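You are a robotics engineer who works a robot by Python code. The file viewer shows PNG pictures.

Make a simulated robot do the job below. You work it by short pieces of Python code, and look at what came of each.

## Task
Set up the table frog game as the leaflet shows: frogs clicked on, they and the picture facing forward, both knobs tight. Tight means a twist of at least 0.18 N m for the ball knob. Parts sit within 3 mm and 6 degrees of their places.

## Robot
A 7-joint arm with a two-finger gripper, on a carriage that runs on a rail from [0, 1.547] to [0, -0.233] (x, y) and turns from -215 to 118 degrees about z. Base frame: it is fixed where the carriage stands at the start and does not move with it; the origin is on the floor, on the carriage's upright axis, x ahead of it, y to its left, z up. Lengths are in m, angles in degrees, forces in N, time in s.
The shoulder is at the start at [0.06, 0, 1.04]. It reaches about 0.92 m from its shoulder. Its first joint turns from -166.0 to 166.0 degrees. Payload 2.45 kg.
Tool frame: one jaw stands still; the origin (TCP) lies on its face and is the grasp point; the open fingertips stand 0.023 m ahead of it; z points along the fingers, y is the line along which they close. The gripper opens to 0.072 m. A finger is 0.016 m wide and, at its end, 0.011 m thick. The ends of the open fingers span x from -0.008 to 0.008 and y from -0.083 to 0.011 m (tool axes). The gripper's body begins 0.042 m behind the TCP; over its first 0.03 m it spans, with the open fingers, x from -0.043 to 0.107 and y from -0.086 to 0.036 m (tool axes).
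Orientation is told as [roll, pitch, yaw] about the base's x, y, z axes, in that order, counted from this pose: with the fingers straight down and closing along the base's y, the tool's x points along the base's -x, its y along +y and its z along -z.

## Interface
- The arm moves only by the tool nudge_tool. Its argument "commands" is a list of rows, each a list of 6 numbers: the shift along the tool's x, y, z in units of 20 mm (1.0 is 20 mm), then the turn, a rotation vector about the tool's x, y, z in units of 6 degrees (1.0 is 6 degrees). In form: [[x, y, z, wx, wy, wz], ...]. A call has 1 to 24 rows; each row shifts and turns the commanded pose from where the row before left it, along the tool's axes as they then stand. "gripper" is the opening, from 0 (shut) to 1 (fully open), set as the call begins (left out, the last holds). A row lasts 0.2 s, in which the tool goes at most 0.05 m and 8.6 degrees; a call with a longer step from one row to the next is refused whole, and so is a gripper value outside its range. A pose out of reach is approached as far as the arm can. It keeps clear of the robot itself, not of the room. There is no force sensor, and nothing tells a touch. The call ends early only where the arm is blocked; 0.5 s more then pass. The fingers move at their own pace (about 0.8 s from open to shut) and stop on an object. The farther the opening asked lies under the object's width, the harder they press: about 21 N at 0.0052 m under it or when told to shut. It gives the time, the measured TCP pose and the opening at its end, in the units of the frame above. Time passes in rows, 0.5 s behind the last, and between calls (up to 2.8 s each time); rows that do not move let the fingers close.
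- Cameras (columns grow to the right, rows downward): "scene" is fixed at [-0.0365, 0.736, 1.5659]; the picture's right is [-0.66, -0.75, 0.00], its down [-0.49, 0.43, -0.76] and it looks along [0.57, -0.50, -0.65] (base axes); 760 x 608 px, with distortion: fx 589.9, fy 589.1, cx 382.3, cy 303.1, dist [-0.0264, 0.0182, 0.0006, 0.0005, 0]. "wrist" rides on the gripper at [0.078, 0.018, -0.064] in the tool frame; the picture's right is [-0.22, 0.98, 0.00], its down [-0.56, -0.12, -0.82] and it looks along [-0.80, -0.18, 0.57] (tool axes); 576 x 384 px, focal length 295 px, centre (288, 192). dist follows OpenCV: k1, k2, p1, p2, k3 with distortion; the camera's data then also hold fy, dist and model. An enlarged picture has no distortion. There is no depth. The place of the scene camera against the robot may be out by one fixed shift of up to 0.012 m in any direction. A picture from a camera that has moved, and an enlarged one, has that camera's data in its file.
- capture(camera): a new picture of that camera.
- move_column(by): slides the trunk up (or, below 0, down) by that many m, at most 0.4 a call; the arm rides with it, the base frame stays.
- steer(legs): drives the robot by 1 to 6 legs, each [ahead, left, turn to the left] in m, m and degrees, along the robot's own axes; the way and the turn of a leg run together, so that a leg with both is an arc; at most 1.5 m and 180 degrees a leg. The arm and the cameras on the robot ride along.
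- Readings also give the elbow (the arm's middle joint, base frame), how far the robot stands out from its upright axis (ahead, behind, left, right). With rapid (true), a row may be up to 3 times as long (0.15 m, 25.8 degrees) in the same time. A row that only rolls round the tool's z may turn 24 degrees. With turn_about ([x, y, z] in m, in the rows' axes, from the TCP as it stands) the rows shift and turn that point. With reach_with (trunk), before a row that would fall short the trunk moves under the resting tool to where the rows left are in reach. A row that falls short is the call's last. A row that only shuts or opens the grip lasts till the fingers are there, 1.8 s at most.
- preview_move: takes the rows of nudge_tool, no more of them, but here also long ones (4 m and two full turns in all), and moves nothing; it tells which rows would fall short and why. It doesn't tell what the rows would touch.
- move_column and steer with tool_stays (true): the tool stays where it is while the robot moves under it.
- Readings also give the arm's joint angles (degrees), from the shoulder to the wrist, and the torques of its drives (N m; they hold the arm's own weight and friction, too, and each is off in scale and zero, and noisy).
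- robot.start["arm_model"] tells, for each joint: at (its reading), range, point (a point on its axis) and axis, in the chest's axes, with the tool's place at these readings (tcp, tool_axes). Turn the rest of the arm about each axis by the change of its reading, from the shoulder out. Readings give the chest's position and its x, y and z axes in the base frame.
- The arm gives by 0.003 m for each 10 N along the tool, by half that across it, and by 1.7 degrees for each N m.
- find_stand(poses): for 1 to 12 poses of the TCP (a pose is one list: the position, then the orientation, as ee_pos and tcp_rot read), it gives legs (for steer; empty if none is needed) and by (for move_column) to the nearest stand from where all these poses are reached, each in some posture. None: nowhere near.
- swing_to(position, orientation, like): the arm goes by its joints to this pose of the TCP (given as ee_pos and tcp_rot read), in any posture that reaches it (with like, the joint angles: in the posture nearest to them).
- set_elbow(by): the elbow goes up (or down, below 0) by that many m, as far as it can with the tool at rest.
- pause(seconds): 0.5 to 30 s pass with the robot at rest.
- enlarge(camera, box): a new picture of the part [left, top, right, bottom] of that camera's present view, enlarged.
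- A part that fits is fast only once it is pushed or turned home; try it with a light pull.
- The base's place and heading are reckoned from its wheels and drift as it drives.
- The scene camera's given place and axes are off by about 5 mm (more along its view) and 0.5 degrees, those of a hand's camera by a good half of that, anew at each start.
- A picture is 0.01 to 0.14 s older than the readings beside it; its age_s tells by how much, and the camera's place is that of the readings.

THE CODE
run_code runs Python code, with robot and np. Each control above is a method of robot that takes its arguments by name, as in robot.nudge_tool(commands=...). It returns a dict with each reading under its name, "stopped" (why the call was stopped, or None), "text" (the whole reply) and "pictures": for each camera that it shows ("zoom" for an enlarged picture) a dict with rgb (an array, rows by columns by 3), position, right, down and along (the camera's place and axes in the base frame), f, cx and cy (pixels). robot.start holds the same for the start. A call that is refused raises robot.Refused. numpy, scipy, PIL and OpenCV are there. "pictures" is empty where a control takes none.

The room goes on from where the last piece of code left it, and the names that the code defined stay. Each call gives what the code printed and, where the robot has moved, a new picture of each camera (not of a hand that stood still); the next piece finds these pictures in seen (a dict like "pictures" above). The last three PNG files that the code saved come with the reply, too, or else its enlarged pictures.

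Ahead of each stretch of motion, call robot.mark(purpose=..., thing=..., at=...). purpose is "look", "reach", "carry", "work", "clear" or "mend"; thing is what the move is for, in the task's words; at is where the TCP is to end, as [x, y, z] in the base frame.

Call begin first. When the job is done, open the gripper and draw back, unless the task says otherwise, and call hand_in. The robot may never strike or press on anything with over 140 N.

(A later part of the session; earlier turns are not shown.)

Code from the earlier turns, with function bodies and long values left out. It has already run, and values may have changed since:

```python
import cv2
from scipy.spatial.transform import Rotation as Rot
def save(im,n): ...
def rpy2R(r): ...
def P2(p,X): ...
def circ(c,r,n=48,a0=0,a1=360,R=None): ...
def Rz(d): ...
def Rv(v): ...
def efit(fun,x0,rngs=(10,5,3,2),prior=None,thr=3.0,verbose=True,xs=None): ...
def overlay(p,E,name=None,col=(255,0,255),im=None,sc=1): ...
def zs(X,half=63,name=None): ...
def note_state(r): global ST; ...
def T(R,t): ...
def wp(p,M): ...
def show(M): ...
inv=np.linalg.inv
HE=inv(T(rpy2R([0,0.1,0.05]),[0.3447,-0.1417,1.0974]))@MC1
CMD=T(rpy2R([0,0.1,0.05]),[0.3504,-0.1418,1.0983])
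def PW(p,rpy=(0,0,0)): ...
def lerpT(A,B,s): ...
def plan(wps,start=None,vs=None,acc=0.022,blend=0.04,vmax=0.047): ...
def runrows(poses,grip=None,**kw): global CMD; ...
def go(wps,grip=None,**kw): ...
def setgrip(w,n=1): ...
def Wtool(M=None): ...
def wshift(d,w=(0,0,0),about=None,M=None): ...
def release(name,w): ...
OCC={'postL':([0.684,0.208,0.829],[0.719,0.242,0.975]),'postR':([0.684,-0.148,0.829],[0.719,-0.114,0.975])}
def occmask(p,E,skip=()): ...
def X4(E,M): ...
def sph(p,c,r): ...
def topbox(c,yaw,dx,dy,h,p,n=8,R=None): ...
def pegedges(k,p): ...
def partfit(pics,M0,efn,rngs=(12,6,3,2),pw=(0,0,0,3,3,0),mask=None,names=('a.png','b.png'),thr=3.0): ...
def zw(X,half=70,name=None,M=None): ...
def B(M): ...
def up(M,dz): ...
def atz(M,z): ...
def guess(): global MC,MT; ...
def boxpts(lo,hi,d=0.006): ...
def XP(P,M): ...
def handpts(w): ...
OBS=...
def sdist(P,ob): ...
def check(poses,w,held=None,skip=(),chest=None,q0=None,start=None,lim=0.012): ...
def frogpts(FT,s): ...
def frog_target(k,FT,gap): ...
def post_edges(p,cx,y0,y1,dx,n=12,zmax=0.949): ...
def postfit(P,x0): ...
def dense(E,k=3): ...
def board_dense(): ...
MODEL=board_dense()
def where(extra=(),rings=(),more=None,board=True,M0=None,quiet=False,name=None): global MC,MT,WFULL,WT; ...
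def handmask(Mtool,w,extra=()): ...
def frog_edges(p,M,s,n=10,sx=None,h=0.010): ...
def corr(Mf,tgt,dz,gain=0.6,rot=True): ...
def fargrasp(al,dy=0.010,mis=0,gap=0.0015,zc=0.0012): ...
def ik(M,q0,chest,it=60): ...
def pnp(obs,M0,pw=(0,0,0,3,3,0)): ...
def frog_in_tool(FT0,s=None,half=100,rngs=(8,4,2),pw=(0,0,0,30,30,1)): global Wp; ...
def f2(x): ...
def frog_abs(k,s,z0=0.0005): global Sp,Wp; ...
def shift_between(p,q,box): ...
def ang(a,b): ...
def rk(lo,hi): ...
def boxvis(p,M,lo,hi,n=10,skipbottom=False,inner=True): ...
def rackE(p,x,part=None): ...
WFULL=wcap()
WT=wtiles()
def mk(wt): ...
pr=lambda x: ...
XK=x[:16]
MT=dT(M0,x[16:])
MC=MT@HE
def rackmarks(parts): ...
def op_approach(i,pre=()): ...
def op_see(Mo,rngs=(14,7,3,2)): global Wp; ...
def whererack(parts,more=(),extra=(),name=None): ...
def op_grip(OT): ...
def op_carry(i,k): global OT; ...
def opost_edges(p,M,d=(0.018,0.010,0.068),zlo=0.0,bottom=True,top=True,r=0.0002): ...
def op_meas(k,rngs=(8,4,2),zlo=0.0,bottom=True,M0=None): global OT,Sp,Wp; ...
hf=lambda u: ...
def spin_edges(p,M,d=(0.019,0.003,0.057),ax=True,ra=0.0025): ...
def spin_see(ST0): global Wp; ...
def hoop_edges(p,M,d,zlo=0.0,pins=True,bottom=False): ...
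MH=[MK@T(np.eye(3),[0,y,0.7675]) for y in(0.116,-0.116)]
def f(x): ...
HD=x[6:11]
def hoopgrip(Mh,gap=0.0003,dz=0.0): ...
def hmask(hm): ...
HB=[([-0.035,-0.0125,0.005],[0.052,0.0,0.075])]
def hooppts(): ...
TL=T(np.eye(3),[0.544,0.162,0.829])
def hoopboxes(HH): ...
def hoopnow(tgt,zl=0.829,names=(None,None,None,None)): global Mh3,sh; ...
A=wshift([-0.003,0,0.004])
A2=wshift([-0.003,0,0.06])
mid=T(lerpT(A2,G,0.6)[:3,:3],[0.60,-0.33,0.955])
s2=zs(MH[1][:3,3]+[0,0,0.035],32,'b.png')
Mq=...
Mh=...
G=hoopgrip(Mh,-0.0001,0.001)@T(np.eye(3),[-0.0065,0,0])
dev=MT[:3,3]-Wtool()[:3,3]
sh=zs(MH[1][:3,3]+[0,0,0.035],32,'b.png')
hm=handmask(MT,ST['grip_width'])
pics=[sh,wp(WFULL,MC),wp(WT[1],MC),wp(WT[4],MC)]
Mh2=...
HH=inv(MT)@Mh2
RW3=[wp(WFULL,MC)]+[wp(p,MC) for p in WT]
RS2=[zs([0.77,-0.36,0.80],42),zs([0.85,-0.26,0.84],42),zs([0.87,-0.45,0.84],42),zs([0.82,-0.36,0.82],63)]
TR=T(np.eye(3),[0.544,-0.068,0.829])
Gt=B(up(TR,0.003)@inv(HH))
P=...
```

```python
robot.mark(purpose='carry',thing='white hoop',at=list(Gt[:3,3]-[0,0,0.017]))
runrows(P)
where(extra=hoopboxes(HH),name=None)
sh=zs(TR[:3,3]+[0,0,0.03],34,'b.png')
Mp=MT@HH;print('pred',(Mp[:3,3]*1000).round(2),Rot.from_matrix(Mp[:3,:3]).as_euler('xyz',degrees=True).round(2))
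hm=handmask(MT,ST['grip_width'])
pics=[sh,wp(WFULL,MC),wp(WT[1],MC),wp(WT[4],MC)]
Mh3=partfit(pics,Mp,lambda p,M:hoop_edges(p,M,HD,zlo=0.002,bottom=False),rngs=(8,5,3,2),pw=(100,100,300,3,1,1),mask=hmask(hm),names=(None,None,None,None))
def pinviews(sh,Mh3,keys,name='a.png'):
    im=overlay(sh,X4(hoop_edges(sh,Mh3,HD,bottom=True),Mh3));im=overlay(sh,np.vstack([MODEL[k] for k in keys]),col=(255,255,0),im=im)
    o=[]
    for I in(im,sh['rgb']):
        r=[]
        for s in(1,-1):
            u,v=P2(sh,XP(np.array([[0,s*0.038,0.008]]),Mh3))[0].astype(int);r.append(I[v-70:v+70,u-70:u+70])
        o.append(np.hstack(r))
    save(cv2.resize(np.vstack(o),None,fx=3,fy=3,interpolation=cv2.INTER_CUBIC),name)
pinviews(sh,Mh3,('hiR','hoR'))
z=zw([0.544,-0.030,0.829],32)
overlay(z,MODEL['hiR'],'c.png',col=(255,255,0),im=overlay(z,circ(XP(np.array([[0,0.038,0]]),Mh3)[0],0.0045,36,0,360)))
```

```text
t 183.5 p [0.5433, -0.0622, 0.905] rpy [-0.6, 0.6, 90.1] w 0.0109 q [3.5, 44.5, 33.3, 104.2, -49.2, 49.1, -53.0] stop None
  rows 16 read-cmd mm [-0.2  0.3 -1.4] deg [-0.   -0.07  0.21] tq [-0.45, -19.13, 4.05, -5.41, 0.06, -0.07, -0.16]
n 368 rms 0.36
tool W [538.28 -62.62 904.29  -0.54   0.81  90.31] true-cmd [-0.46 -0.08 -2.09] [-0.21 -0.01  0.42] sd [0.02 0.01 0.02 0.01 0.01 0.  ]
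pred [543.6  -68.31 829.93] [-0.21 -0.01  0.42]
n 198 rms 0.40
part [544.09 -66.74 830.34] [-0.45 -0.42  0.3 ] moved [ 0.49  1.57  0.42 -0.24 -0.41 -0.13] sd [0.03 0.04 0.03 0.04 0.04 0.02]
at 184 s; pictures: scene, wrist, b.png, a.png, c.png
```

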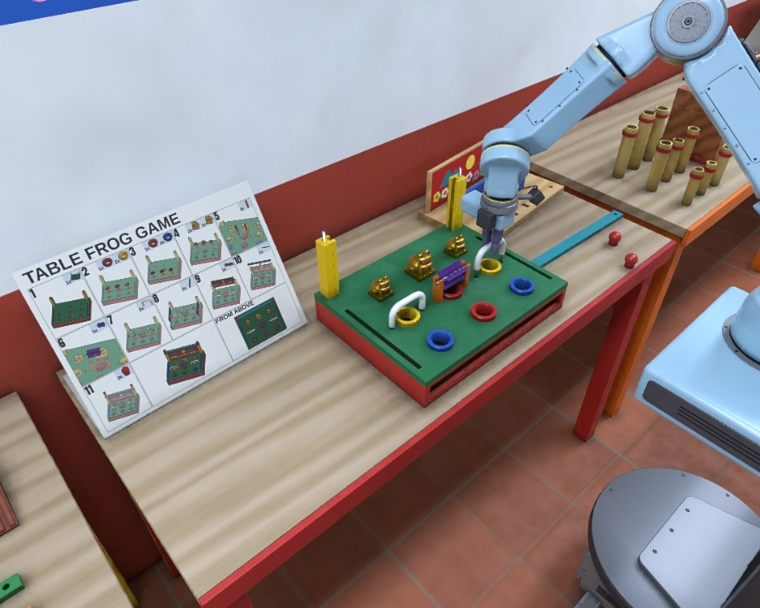

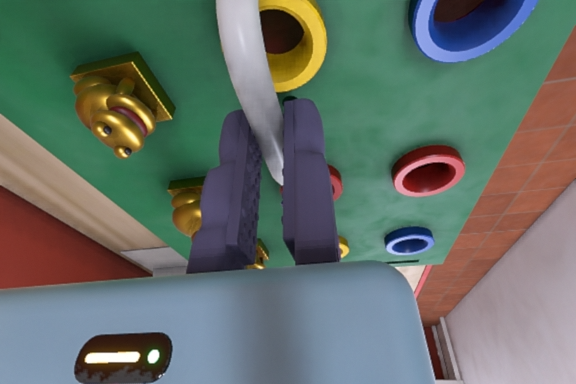

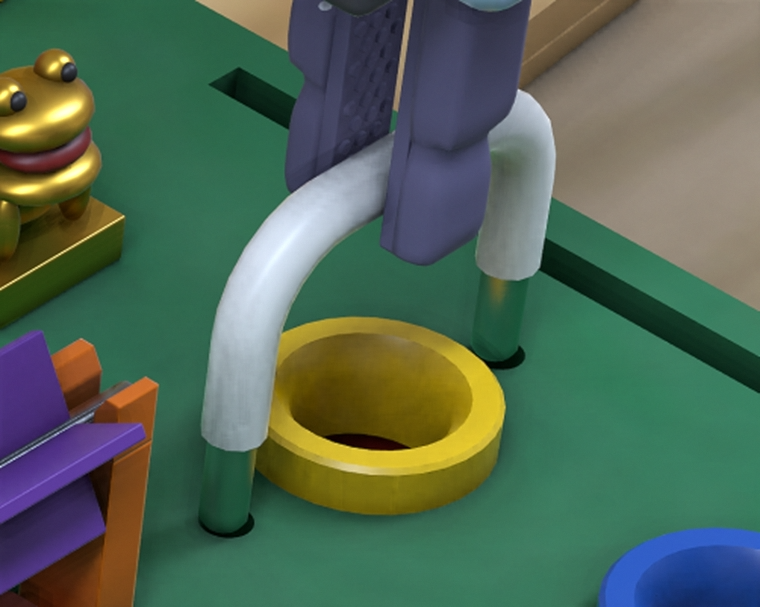

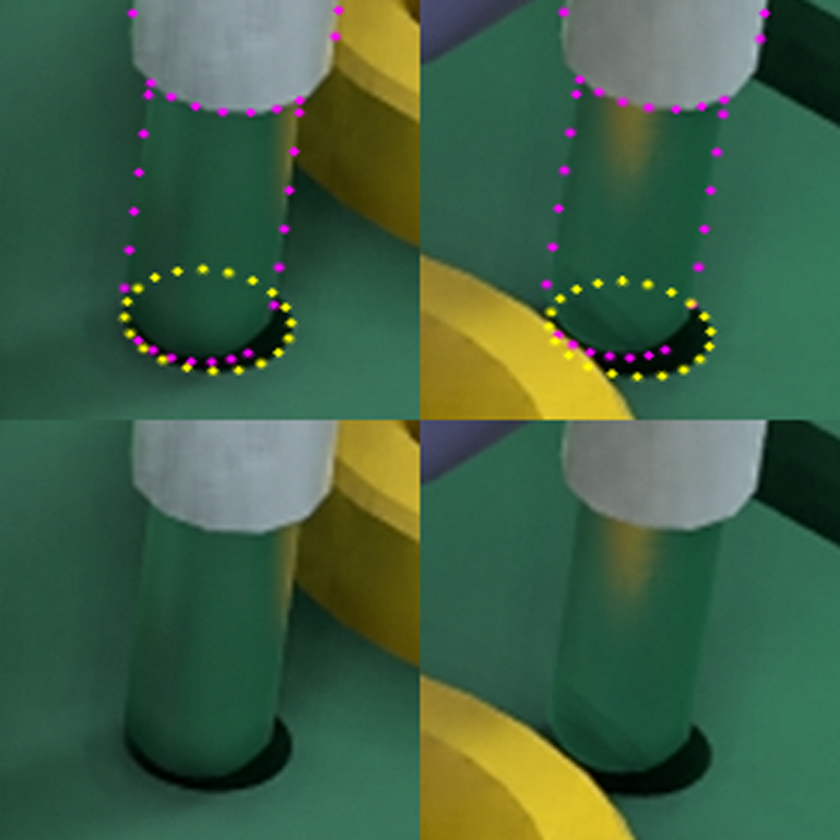

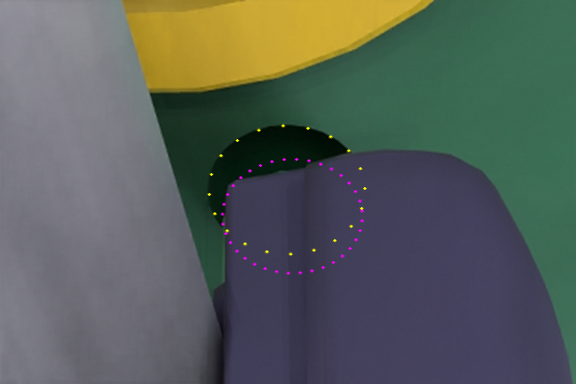

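```python
HH=inv(MT)@Mh3;print((HH[:3,3]*1000).round(2))
c=Mh3[:3,3]-MT[:3,3]+CMD[:3,3]
A=wshift([-0.0001,-0.0007,-0.0003],[0.3,0.3,-0.25],about=c)
runrows([A,up(A,-0.0025),up(A,-0.0055)])
hoopnow(TR)
```

```text
[ 3.11 -5.09 74.05]
t 184.6 p [0.5441, -0.0643, 0.9005] rpy [-0.5, 0.7, 89.7] w 0.0109 q [3.4, 45.0, 32.8, 104.3, -49.3, 48.4, -52.1] stop None
  rows 3 read-cmd mm [ 0.3 -0.7 -0.1] deg [-0.4  -0.27  0.06] tq [-1.1, -19.25, 3.66, -4.96, 0.01, -0.16, -0.06]
tool W [538.5  -63.58 899.05  -0.52   0.79  89.8 ] true-cmd [-0.54  0.03 -1.58] [-0.49 -0.29  0.16] sd [0.02 0.01 0.02 0.01 0.01 0.  ]
pred [544.25 -67.73 825.1 ] [-0.44 -0.4  -0.21]
n 182 rms 0.40
part [544.27 -67.87 825.22] [-0.47 -0.47 -0.29] moved [ 0.02 -0.14  0.12 -0.03 -0.08 -0.07] sd [0.04 0.04 0.04 0.04 0.04 0.02]
at 185 s; pictures: scene, wrist, b.png
```

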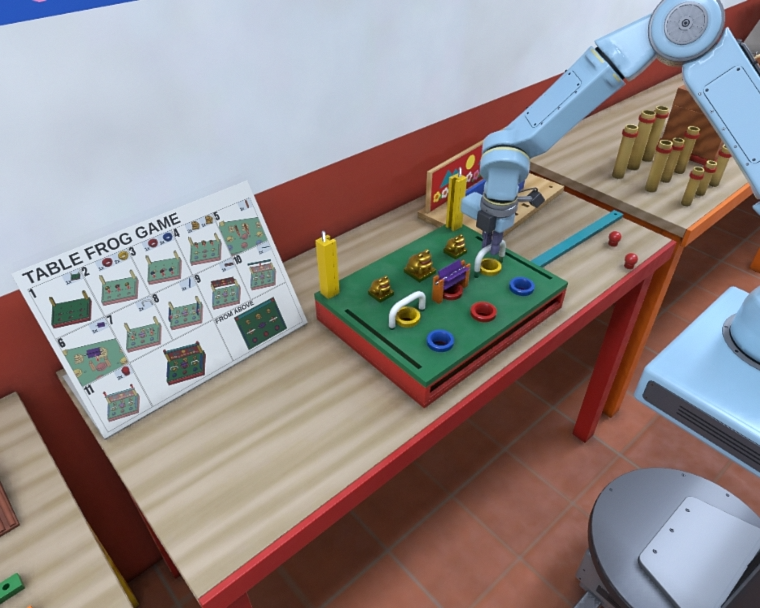

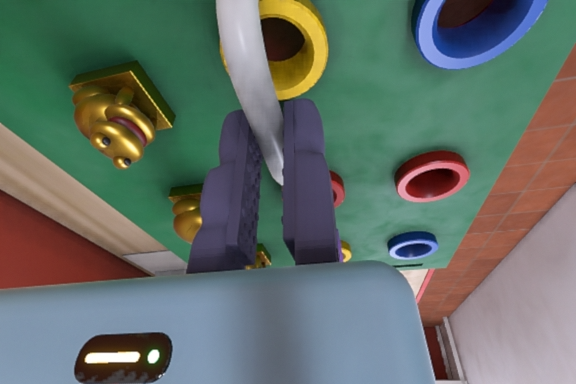

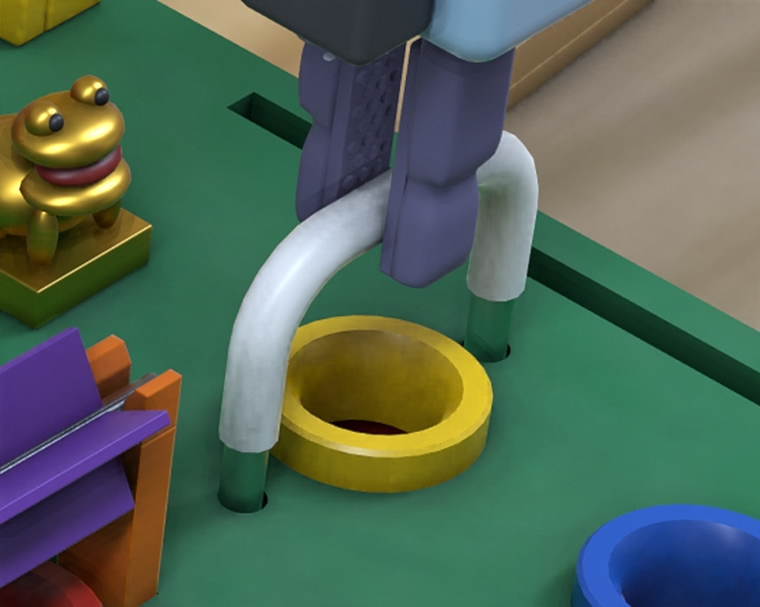

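```python
A=wshift([-0.0001,0.0,-0.003])
runrows([A,up(A,-0.004),up(A,-0.0075),up(A,-0.0092)])
hoopnow(TR)
```

```text
t 185.4 p [0.5443, -0.0636, 0.8912] rpy [-0.6, 0.6, 89.8] w 0.0109 q [2.9, 45.9, 32.1, 104.4, -49.8, 47.0, -51.1] stop None
  rows 4 read-cmd mm [0.6 0.  2.8] deg [-0.3  -0.37  0.16] tq [-1.0, -16.78, 3.55, -4.11, 0.12, -0.4, -0.06]
tool W [538.51 -63.38 889.35  -0.63   0.75  89.84] true-cmd [-0.43  0.23  0.91] [-0.45 -0.4   0.21] sd [0.02 0.01 0.02 0.01 0.01 0.01]
pred [544.4  -67.46 815.41] [-0.39 -0.5  -0.17]
n 165 rms 0.42
part [544.36 -67.51 815.68] [-0.39 -0.59 -0.22] moved [-0.04 -0.05  0.27  0.   -0.09 -0.05] sd [0.06 0.05 0.04 0.05 0.06 0.03]
at 185 s; pictures: scene, wrist, b.png
```

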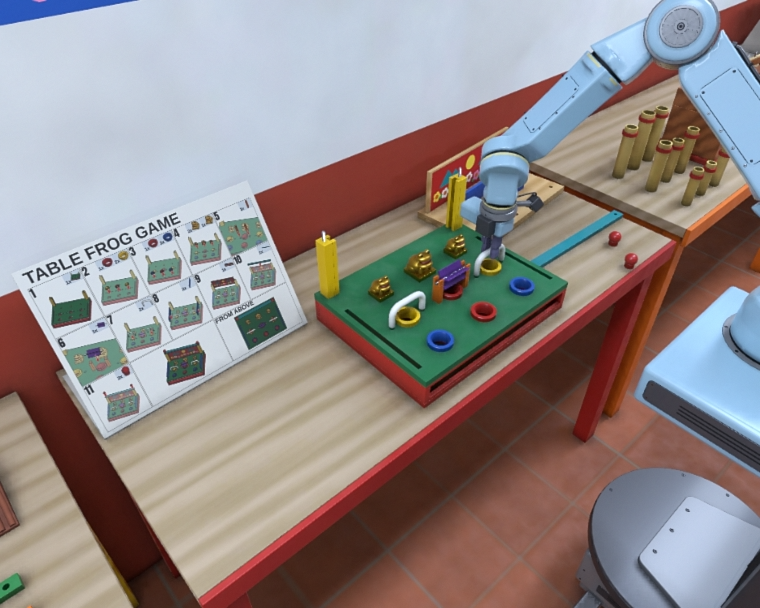

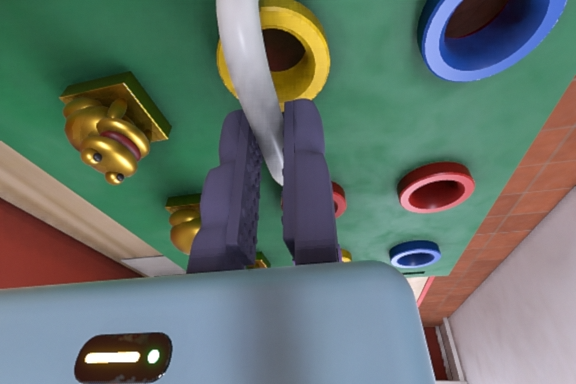

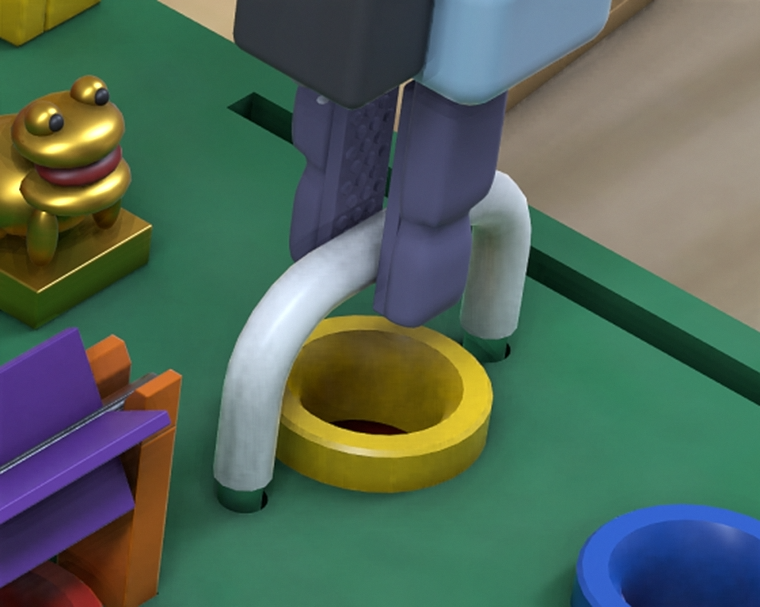

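```python
MKr=T(Rz(XK[2]),[XK[0],XK[1],0])
def bluemask(p,uv,E):
    im=p['rgb'].astype(float);H,Wd=im.shape[:2];ok=np.zeros(len(uv),bool)
    for i,(u,v) in enumerate(uv):
        u=int(round(u));v=int(round(v))
        if 5<=u<Wd-5 and 5<=v<H-5:
            q=im[v-5:v+6,u-5:u+6].reshape(-1,3);ok[i]=((q[:,2]>1.5*q[:,0]+10)&(q[:,2]>1.35*q[:,1])).mean()>0.15
    return ok
def wall_edges(p,M,d,zlo=0.0,n=30,bottom=True):
    L,t,h=d
    return boxvis(p,M,[-L/2,-t/2,zlo],[L/2,t/2,h],n=n,skipbottom=not bottom)
def wM(x,i): return MKr@T(Rz(90),[x[2*i],x[2*i+1],0.7672])
x0=np.array([0.0539,0.0013,0.1088,0.0013,0.199,0.008,0.0554])
picsB=[RS2[0],RS2[2],RS2[3]]
def f(x):
    o=[]
    for p in picsB:
        for i in(0,1):
            E=X4(wall_edges(p,wM(x0,i),x[4:7],zlo=0.011,bottom=False),wM(x,i))
            o.append((p,E,lambda p,uv,E:bluemask(p,uv,E)&occmask(p,E)))
    return o
x=efit(f,x0,rngs=(6,4,3,2),prior=lambda x:(x-x0)*np.array([200,200,200,200,100,100,1000]))
print((x*1000).round(2),(efit.sd*1000).round(2))
im=None
for it in f(x)[:2]: im=overlay(it[0],it[1],'a.png',im=im)
im=None
for p in RW3[:1]:
    for i in(0,1): im=overlay(p,X4(wall_edges(p,wM(x,i),x[4:7],zlo=0.010),wM(x,i)),'b.png',im=im,sc=2)
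XBW=x
```

```text
n 430 rms 0.28
[ 53.91   1.84 108.87   1.89 199.1    8.17  55.33] [0.24 0.42 0.26 0.43 0.09 0.02 0.27]
at 185 s; pictures: a.png, b.png
```

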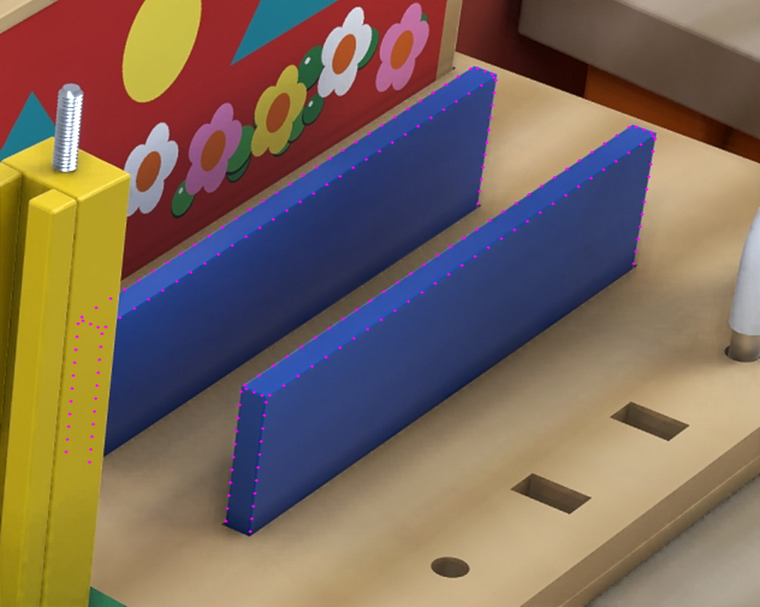

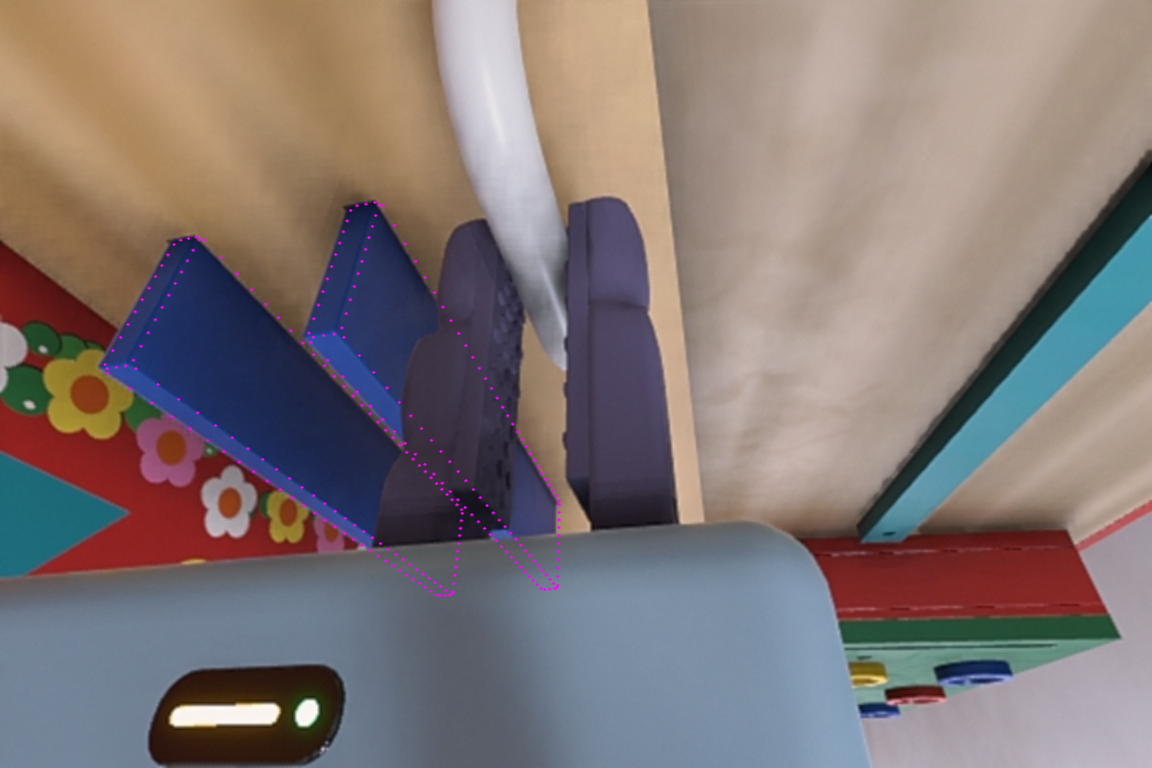

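```python
WD=np.array([0.1994,0.008,0.0553])
MB=[wM(XBW,0),wM(XBW,1)]
def wallgrip(Mw,off,overlap,gap,lean=0.0,t=0.008,h=0.0553):
    """tool y = wall y; camera on wall -x; lean>0 tips the hand's top toward the camera side"""
    R=Mw[:3,:3]@rpy2R([0,0,0]);R=Rot.from_rotvec(Mw[:3,1]*np.radians(-lean)).as_matrix()@R
    tip=XP(np.array([[-off,t/2+gap,h-overlap]]),Mw)[0]
    return PW(tip-R[:,2]*0.023,R)
release('white hoop',0.028)
OBS['hoopR']=(np.eye(4),np.array([0.538,-0.112,0.829]),np.array([0.55,-0.024,0.881]))
OCC['hoopR']=(np.array([0.537,-0.113,0.829]),np.array([0.551,-0.023,0.882]))
for k in('hiR','hoR'): MODEL.pop(k)
G=wallgrip(MB[0],0.012,0.012,0.004);print(show(G))
A=wshift([-0.003,0,0.004]);A2=wshift([-0.003,0,0.05])
mid=T(lerpT(A2,G,0.5)[:3,:3],[0.60,-0.27,0.935])
P=plan([A,A2,mid,atz(G,0.885),G],vs=[0.008,0.03,None,None,0.022],blend=[0.003,0.025,0.10,0.025])
m=check(P,0.028,lim=0.025)
```

```text
t 186.2 p [0.5448, -0.0633, 0.8874] rpy [-0.4, 0.1, 89.8] w 0.0275 q [3.2, 46.3, 32.4, 104.3, -49.5, 46.9, -51.4] stop None
  rows 1 read-cmd mm [ 1.1  0.3 -1. ] deg [ 0.2  -0.17  0.16] tq [-0.79, -19.18, 3.7, -4.94, 0.05, 0.02, -0.11]
[ 746.45 -377.81  833.5     0.      0.     96.35]
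14 rows; ik err 0.0000 q end [  16.   72.   10.   47.  -31.   73. -124.] min q4 47 min|q6| 42 q7 range -125.0 -61.0
  close: [(('fix', 'hoopR'), np.float64(-0.1), 0), (('fix', 'blue1'), np.float64(4.1), 12), (('mov', 'hoopR'), np.float64(14.0), 0), (('mov', 'blue2'), np.float64(15.3), 13), (('mov', 'blue1'), np.float64(15.9), 12)]
at 186 s; pictures: scene, wrist
```

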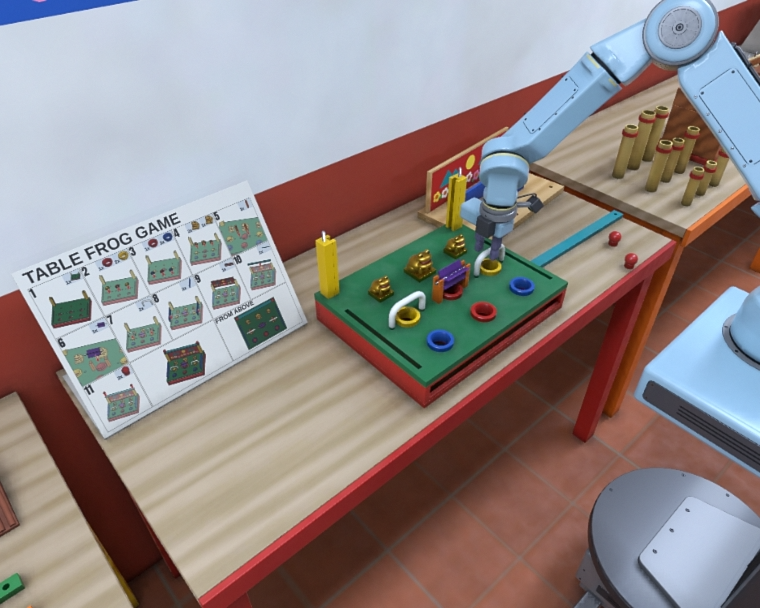

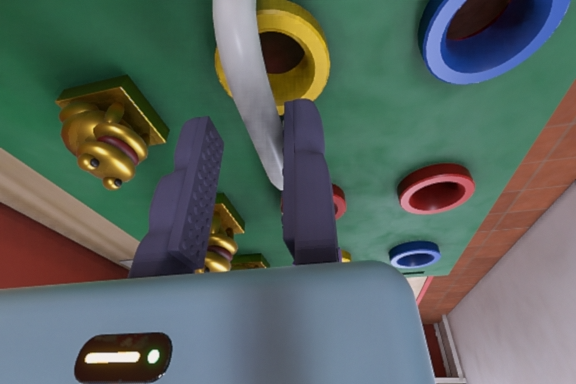

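```python
robot.mark(purpose='reach',thing='blue side wall',at=list(G[:3,3]))
runrows(P)
Ew=np.vstack([X4(wall_edges(wp(WFULL,guess()@HE),MB[i],WD,zlo=0.011,bottom=False),MB[i]) for i in(0,1)])
whererack(['rack','pic'],more=[Ew,X4(circ([0,0.154,XK[3]],0.005,16,0,360),MKr),X4(circ([0,0.078,XK[3]],0.005,16,0,360),MKr)],name='c.png')
sb=zs(MB[0][:3,3]+[0,0,0.035],45,'b.png')
sh=zs([0.544,-0.068,0.85],40,'a.png')
```

```text
t 189.4 p [0.7456, -0.3785, 0.8348] rpy [0.2, 0.1, 96.2] w 0.0275 q [22.0, 74.0, 29.0, 46.1, -53.0, 77.5, -117.3] stop None
  rows 14 read-cmd mm [-0.9 -0.7  1.3] deg [-0.12  0.19 -0.15] tq [-0.78, -26.19, 3.08, -6.6, 0.11, -0.21, -0.05]
n 93 rms 0.30
tool W [ 740.32 -378.37  831.68   -0.35    0.31   96.23] true-cmd [-1.34 -0.56 -1.82] [-0.27 -0.38 -0.11] sd [0.02 0.08 0.01 0.01 0.01 0.01]
at 189 s; pictures: scene, wrist, c.png, b.png, a.png
```

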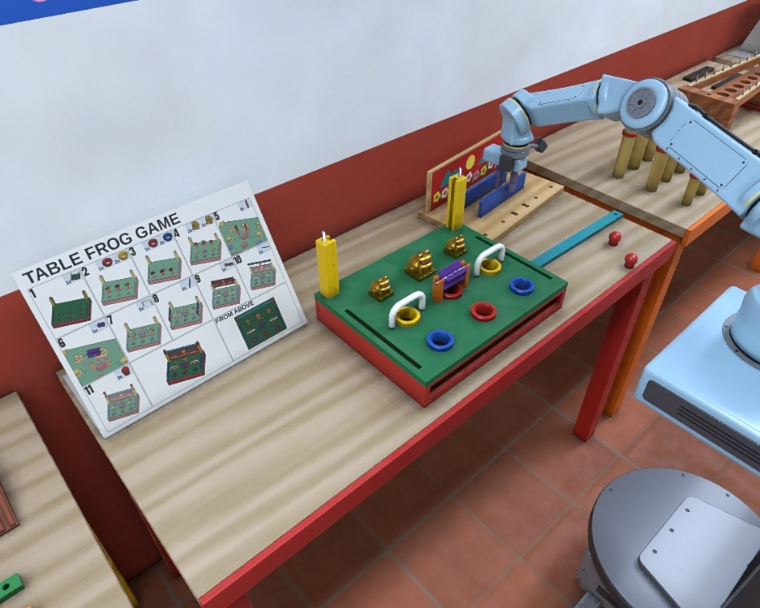

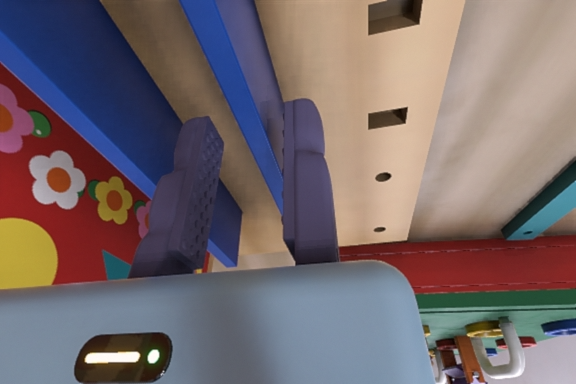

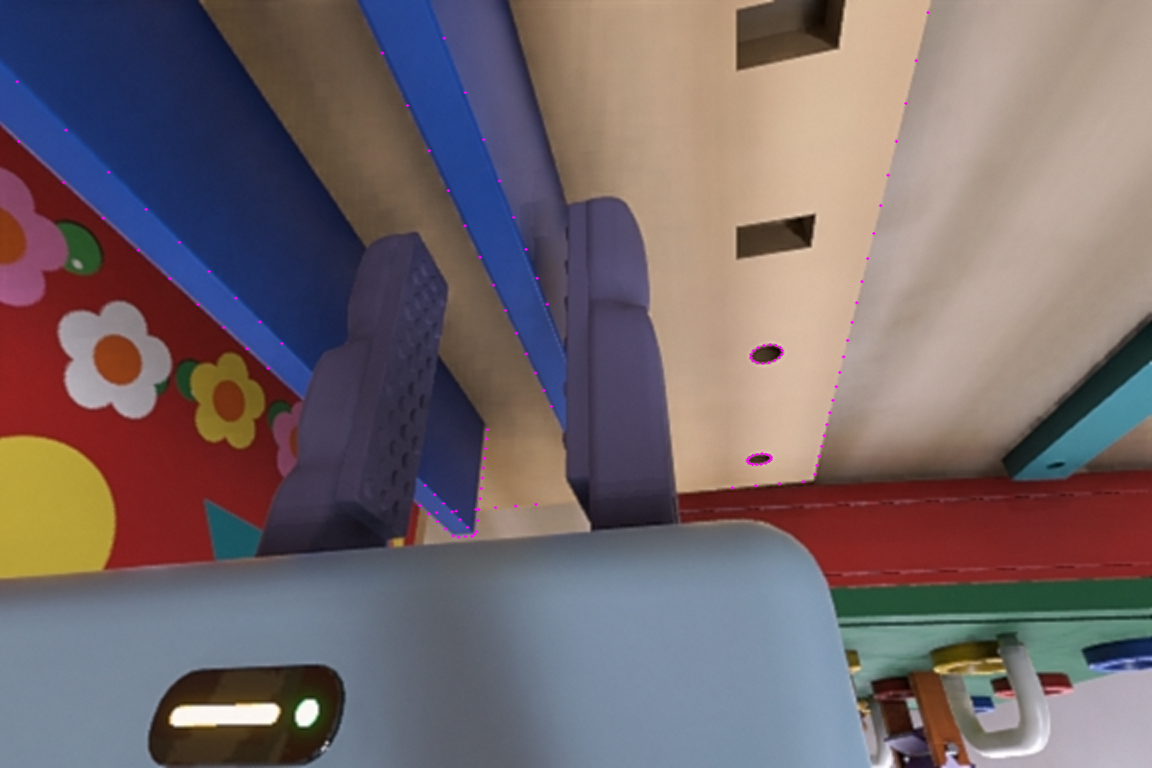

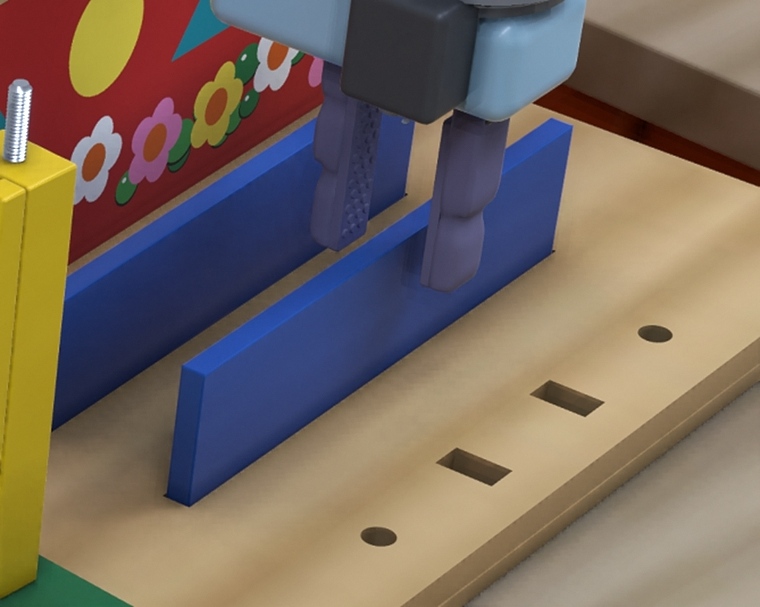

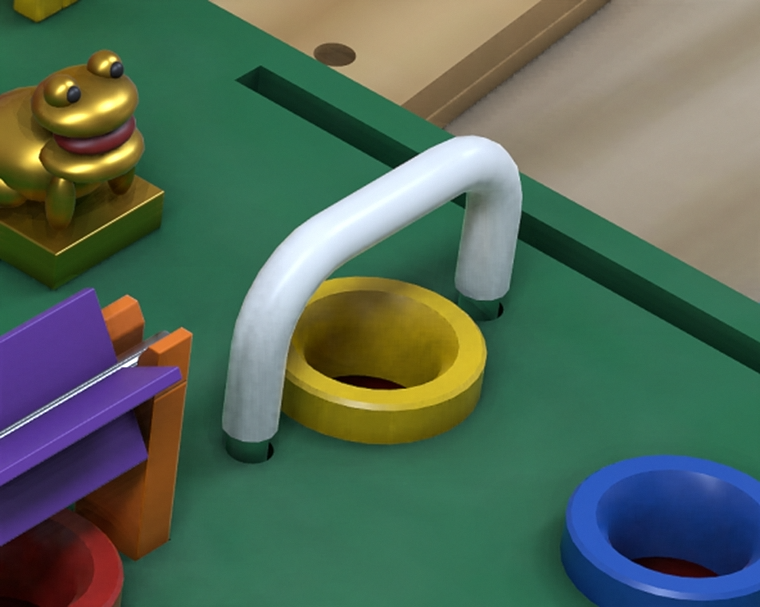

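```python
def hoopcheck():
    for nm,Tt in(('L',TL),('R',TR)):
        p=zs(Tt[:3,3]+[0,0,0.025],36)
        partfit([p],up(Tt,-0.0139),lambda p,M:hoop_edges(p,M,HD,zlo=0.015),rngs=(8,5,3,2),pw=(300,300,3000,10,0.1,3),names=(None,))
hoopcheck()
G=wallgrip(MB[0],0.012,0.016,0.0)
dev=MT[:3,3]-Wtool()[:3,3];G[:3,3]-=0.6*dev
G=wshift([0,0,0],[0.2,0.3,0.08],M=G)
print(show(G),show(CMD))
robot.mark(purpose='reach',thing='blue side wall',at=list(G[:3,3]))
go([G],vs=[0.006])
setgrip(0.0)
Ew=X4(wall_edges(wp(WFULL,guess()@HE),MB[1],WD,zlo=0.011,bottom=False),MB[1])
whererack(['rack','pic'],more=[Ew,X4(circ([0,0.154,XK[3]],0.005,16,0,360),MKr),X4(circ([0,0.078,XK[3]],0.005,16,0,360),MKr)],extra=[([-0.115,-0.009,0.005],[0.09,0.001,0.065])])
sb=zs(MB[0][:3,3]+[0,0,0.035],45,'b.png')
hm=handmask(MT,ST['grip_width'])
pics=[sb,wp(WFULL,MC),wp(WT[1],MC)]
Mw=partfit(pics,MB[0],lambda p,M:wall_edges(p,M,WD,zlo=0.011,bottom=False,n=50),rngs=(8,5,3,2),pw=(100,100,3000,1,1,1),mask=hmask(hm),names=('a.png',None,'c.png'))
HW=inv(MT)@Mw;print('in hand',(HW[:3,3]*1000).round(2),np.degrees(Rot.from_matrix(HW[:3,:3]@rpy2R([0,0,0])).as_rotvec()).round(2))
```

```text
n 154 rms 0.40
part [544.51 161.86 815.07] [-0.04 -0.1  -0.1 ] moved [ 0.51 -0.14 -0.03 -0.04 -0.1  -0.1 ] sd [0.11 0.11 0.12 0.03 0.04 0.02]
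n 147 rms 0.31
part [544.62 -67.8  815.06] [-0.02 -0.04 -0.19] moved [ 0.62  0.2  -0.04 -0.02 -0.04 -0.19] sd [0.08 0.11 0.1  0.02 0.04 0.02]
[ 751.23 -377.04  830.59    0.28   -0.23   96.43] [ 746.45 -377.81  833.5     0.      0.     96.35]
t 190.2 p [0.7509, -0.377, 0.8312] rpy [0.1, 0.1, 96.2] w 0.0275 q [21.3, 75.1, 28.8, 43.8, -53.1, 78.6, -118.2] stop None
  rows 2 read-cmd mm [-0.3  0.   0.6] deg [-0.31 -0.21 -0.23] tq [-0.53, -26.25, 3.02, -6.31, 0.13, -0.21, -0.08]
t 190.9 p [0.7514, -0.3777, 0.8325] rpy [0.2, 0.0, 96.5] w 0.0079 q [21.2, 75.3, 28.9, 43.2, -53.0, 79.1, -119.0] stop None
  rows 1 read-cmd mm [ 0.2 -0.7  1.9] deg [-0.22 -0.1   0.07] tq [-0.75, -25.56, 2.94, -6.68, 0.12, 0.21, -0.09]
n 76 rms 0.20
tool W [ 746.39 -377.24  829.72    0.22    0.15   96.58] true-cmd [-0.04 -0.21 -0.87] [-0.38 -0.1   0.15] sd [0.07 0.08 0.02 0.01 0.04 0.01]
n 152 rms 0.35
part [ 749.2 -367.4  766.3] [-0.68  0.22 96.34] moved [ 0.92 -2.4  -0.9  -0.14 -0.7  -0.01] sd [0.1  0.08 0.04 0.02 0.09 0.01]
in hand [-9.63 -4.17 63.38] [0.91 0.07 0.24]
at 191 s; pictures: scene, wrist, b.png, a.png, c.png
```

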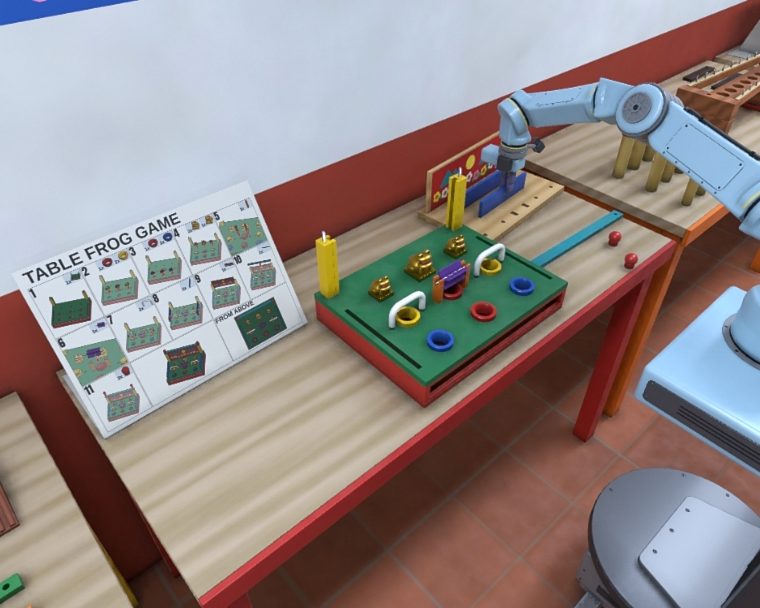

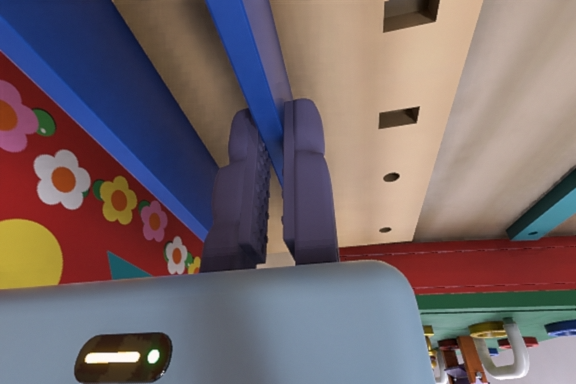

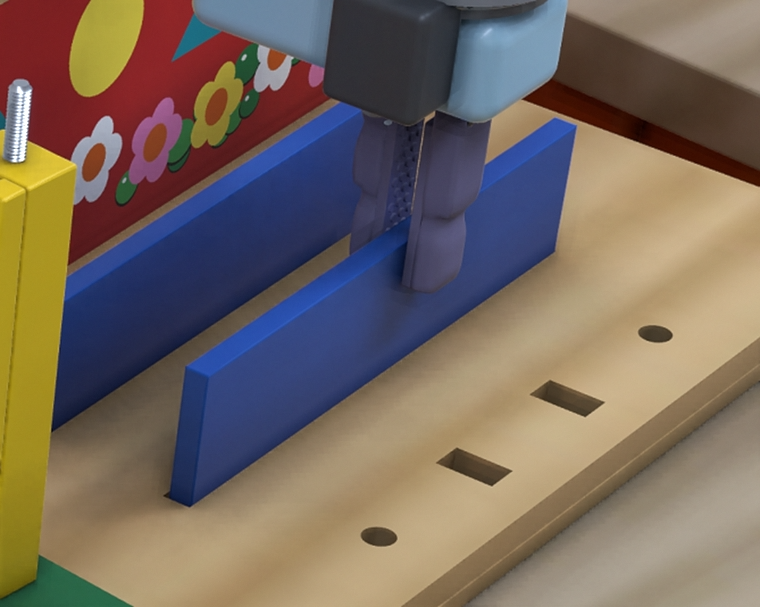

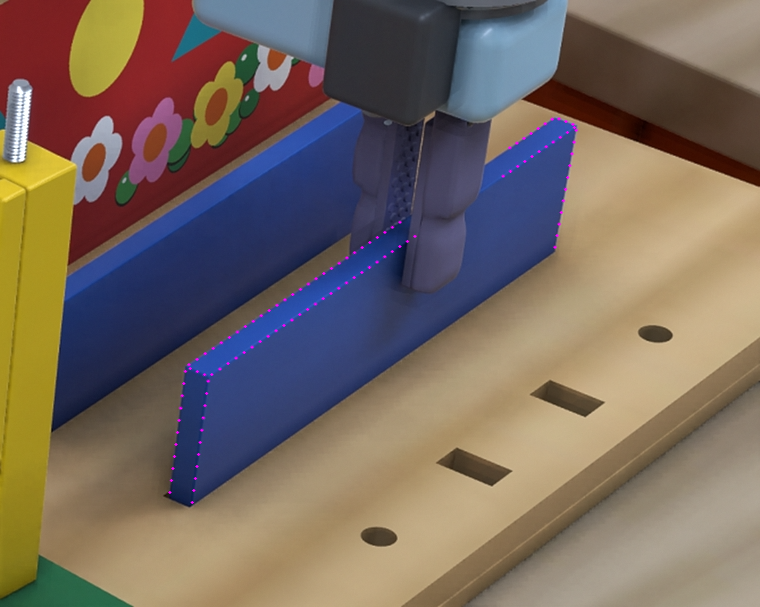

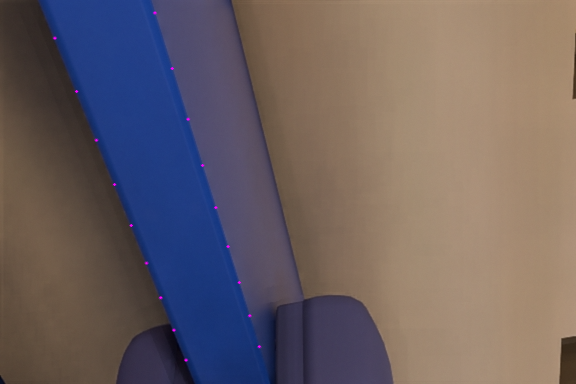

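```python
HW[:3,3]=[-0.0108,-0.0040,0.0628]
HW[:3,:3]=Rv([0.2,0.07,0.1])@rpy2R([0,0,0]).T
print(np.degrees(Rot.from_matrix(HW[:3,:3]@rpy2R([0,0,0])).as_rotvec()))
OBS.pop('blue1')
WPTS=boxpts([-0.1,-0.004,0],[0.1,0.004,0.0553],0.008)
SR=T(np.eye(3),[0.539,-0.137,0.829]);SL=T(np.eye(3),[0.539,0.231,0.829])
Gt=B(up(SR,0.004)@inv(HW));print(show(Gt))
def yawpose(M,yaw,p):
    y0=Rot.from_matrix(M[:3,:3]@rpy2R([0,0,0]).T).as_euler('xyz',degrees=True)[2]
    return T(Rz(yaw-y0)@M[:3,:3],p)
P=plan([up(CMD,0.015),atz(CMD,0.905),yawpose(CMD,48,[0.62,-0.33,0.925]),yawpose(Gt,4,[0.535,-0.18,0.93]),atz(Gt,0.92),Gt],vs=[0.01,0.035,None,None,0.03,0.02],blend=[0.004,0.035,0.08,0.03,0.015])
m=check(P,0.008,held=XP(WPTS,HW),lim=0.025)
```

```text
[0.2  0.07 0.1 ]
[ 532.92 -133.24  895.8     0.2    -0.07    0.1 ]
19 rows; ik err 0.0000 q end [ -8.  38.   5. 111. -15.  36.   7.] min q4 44 min|q6| 36 q7 range -126.0 7.0
  close: [(('held', 'rack'), np.float64(-7.0), 0), (('held', 'board'), np.float64(4.0), 18), (('fix', 'hoopR'), np.float64(9.3), 18), (('held', 'table'), np.float64(10.1), 0), (('held', 'hoopR'), np.float64(21.0), 18)]
at 191 s; pictures: none, as the robot has not moved
```

```python
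robot.mark(purpose='carry',thing='blue side wall',at=list(Gt[:3,3]-[0,0,0.018]))
runrows(P)
def heldbox(H,lo,hi,m=0.001):
    Q=XP(np.array([[x,y,z] for x in(lo[0],hi[0]) for y in(lo[1],hi[1]) for z in(lo[2],hi[2])]),H);return (Q.min(0)-m,Q.max(0)+m)
WB=[heldbox(HW,[-0.1,-0.004,0],[0.1,0.004,0.0553])]
where(extra=WB,name='c.png')
sa=zs(SR[:3,3]+[0.08,0,0.025],32,'a.png');sb=zs(SR[:3,3]+[-0.08,0,0.025],32,'b.png')
```

```text
t 195.1 p [0.5353, -0.1326, 0.8951] rpy [-0.1, -0.2, 0.1] w 0.0079 q [-0.9, 39.3, 14.7, 110.3, -27.4, 37.7, 17.7] stop None
  rows 19 read-cmd mm [ 2.4  0.6 -0.7] deg [-0.3  -0.13 -0.  ] tq [-0.7, -18.81, 1.4, -4.76, 0.04, 0.09, -0.11]
n 95 rms 0.37
tool W [ 528.64 -133.64  893.73   -0.02    0.09    0.38] true-cmd [ 0.53 -0.41 -2.07] [-0.22  0.16  0.28] sd [0.04 0.04 0.1  0.02 0.02 0.02]
at 195 s; pictures: scene, wrist, c.png, a.png, b.png
```

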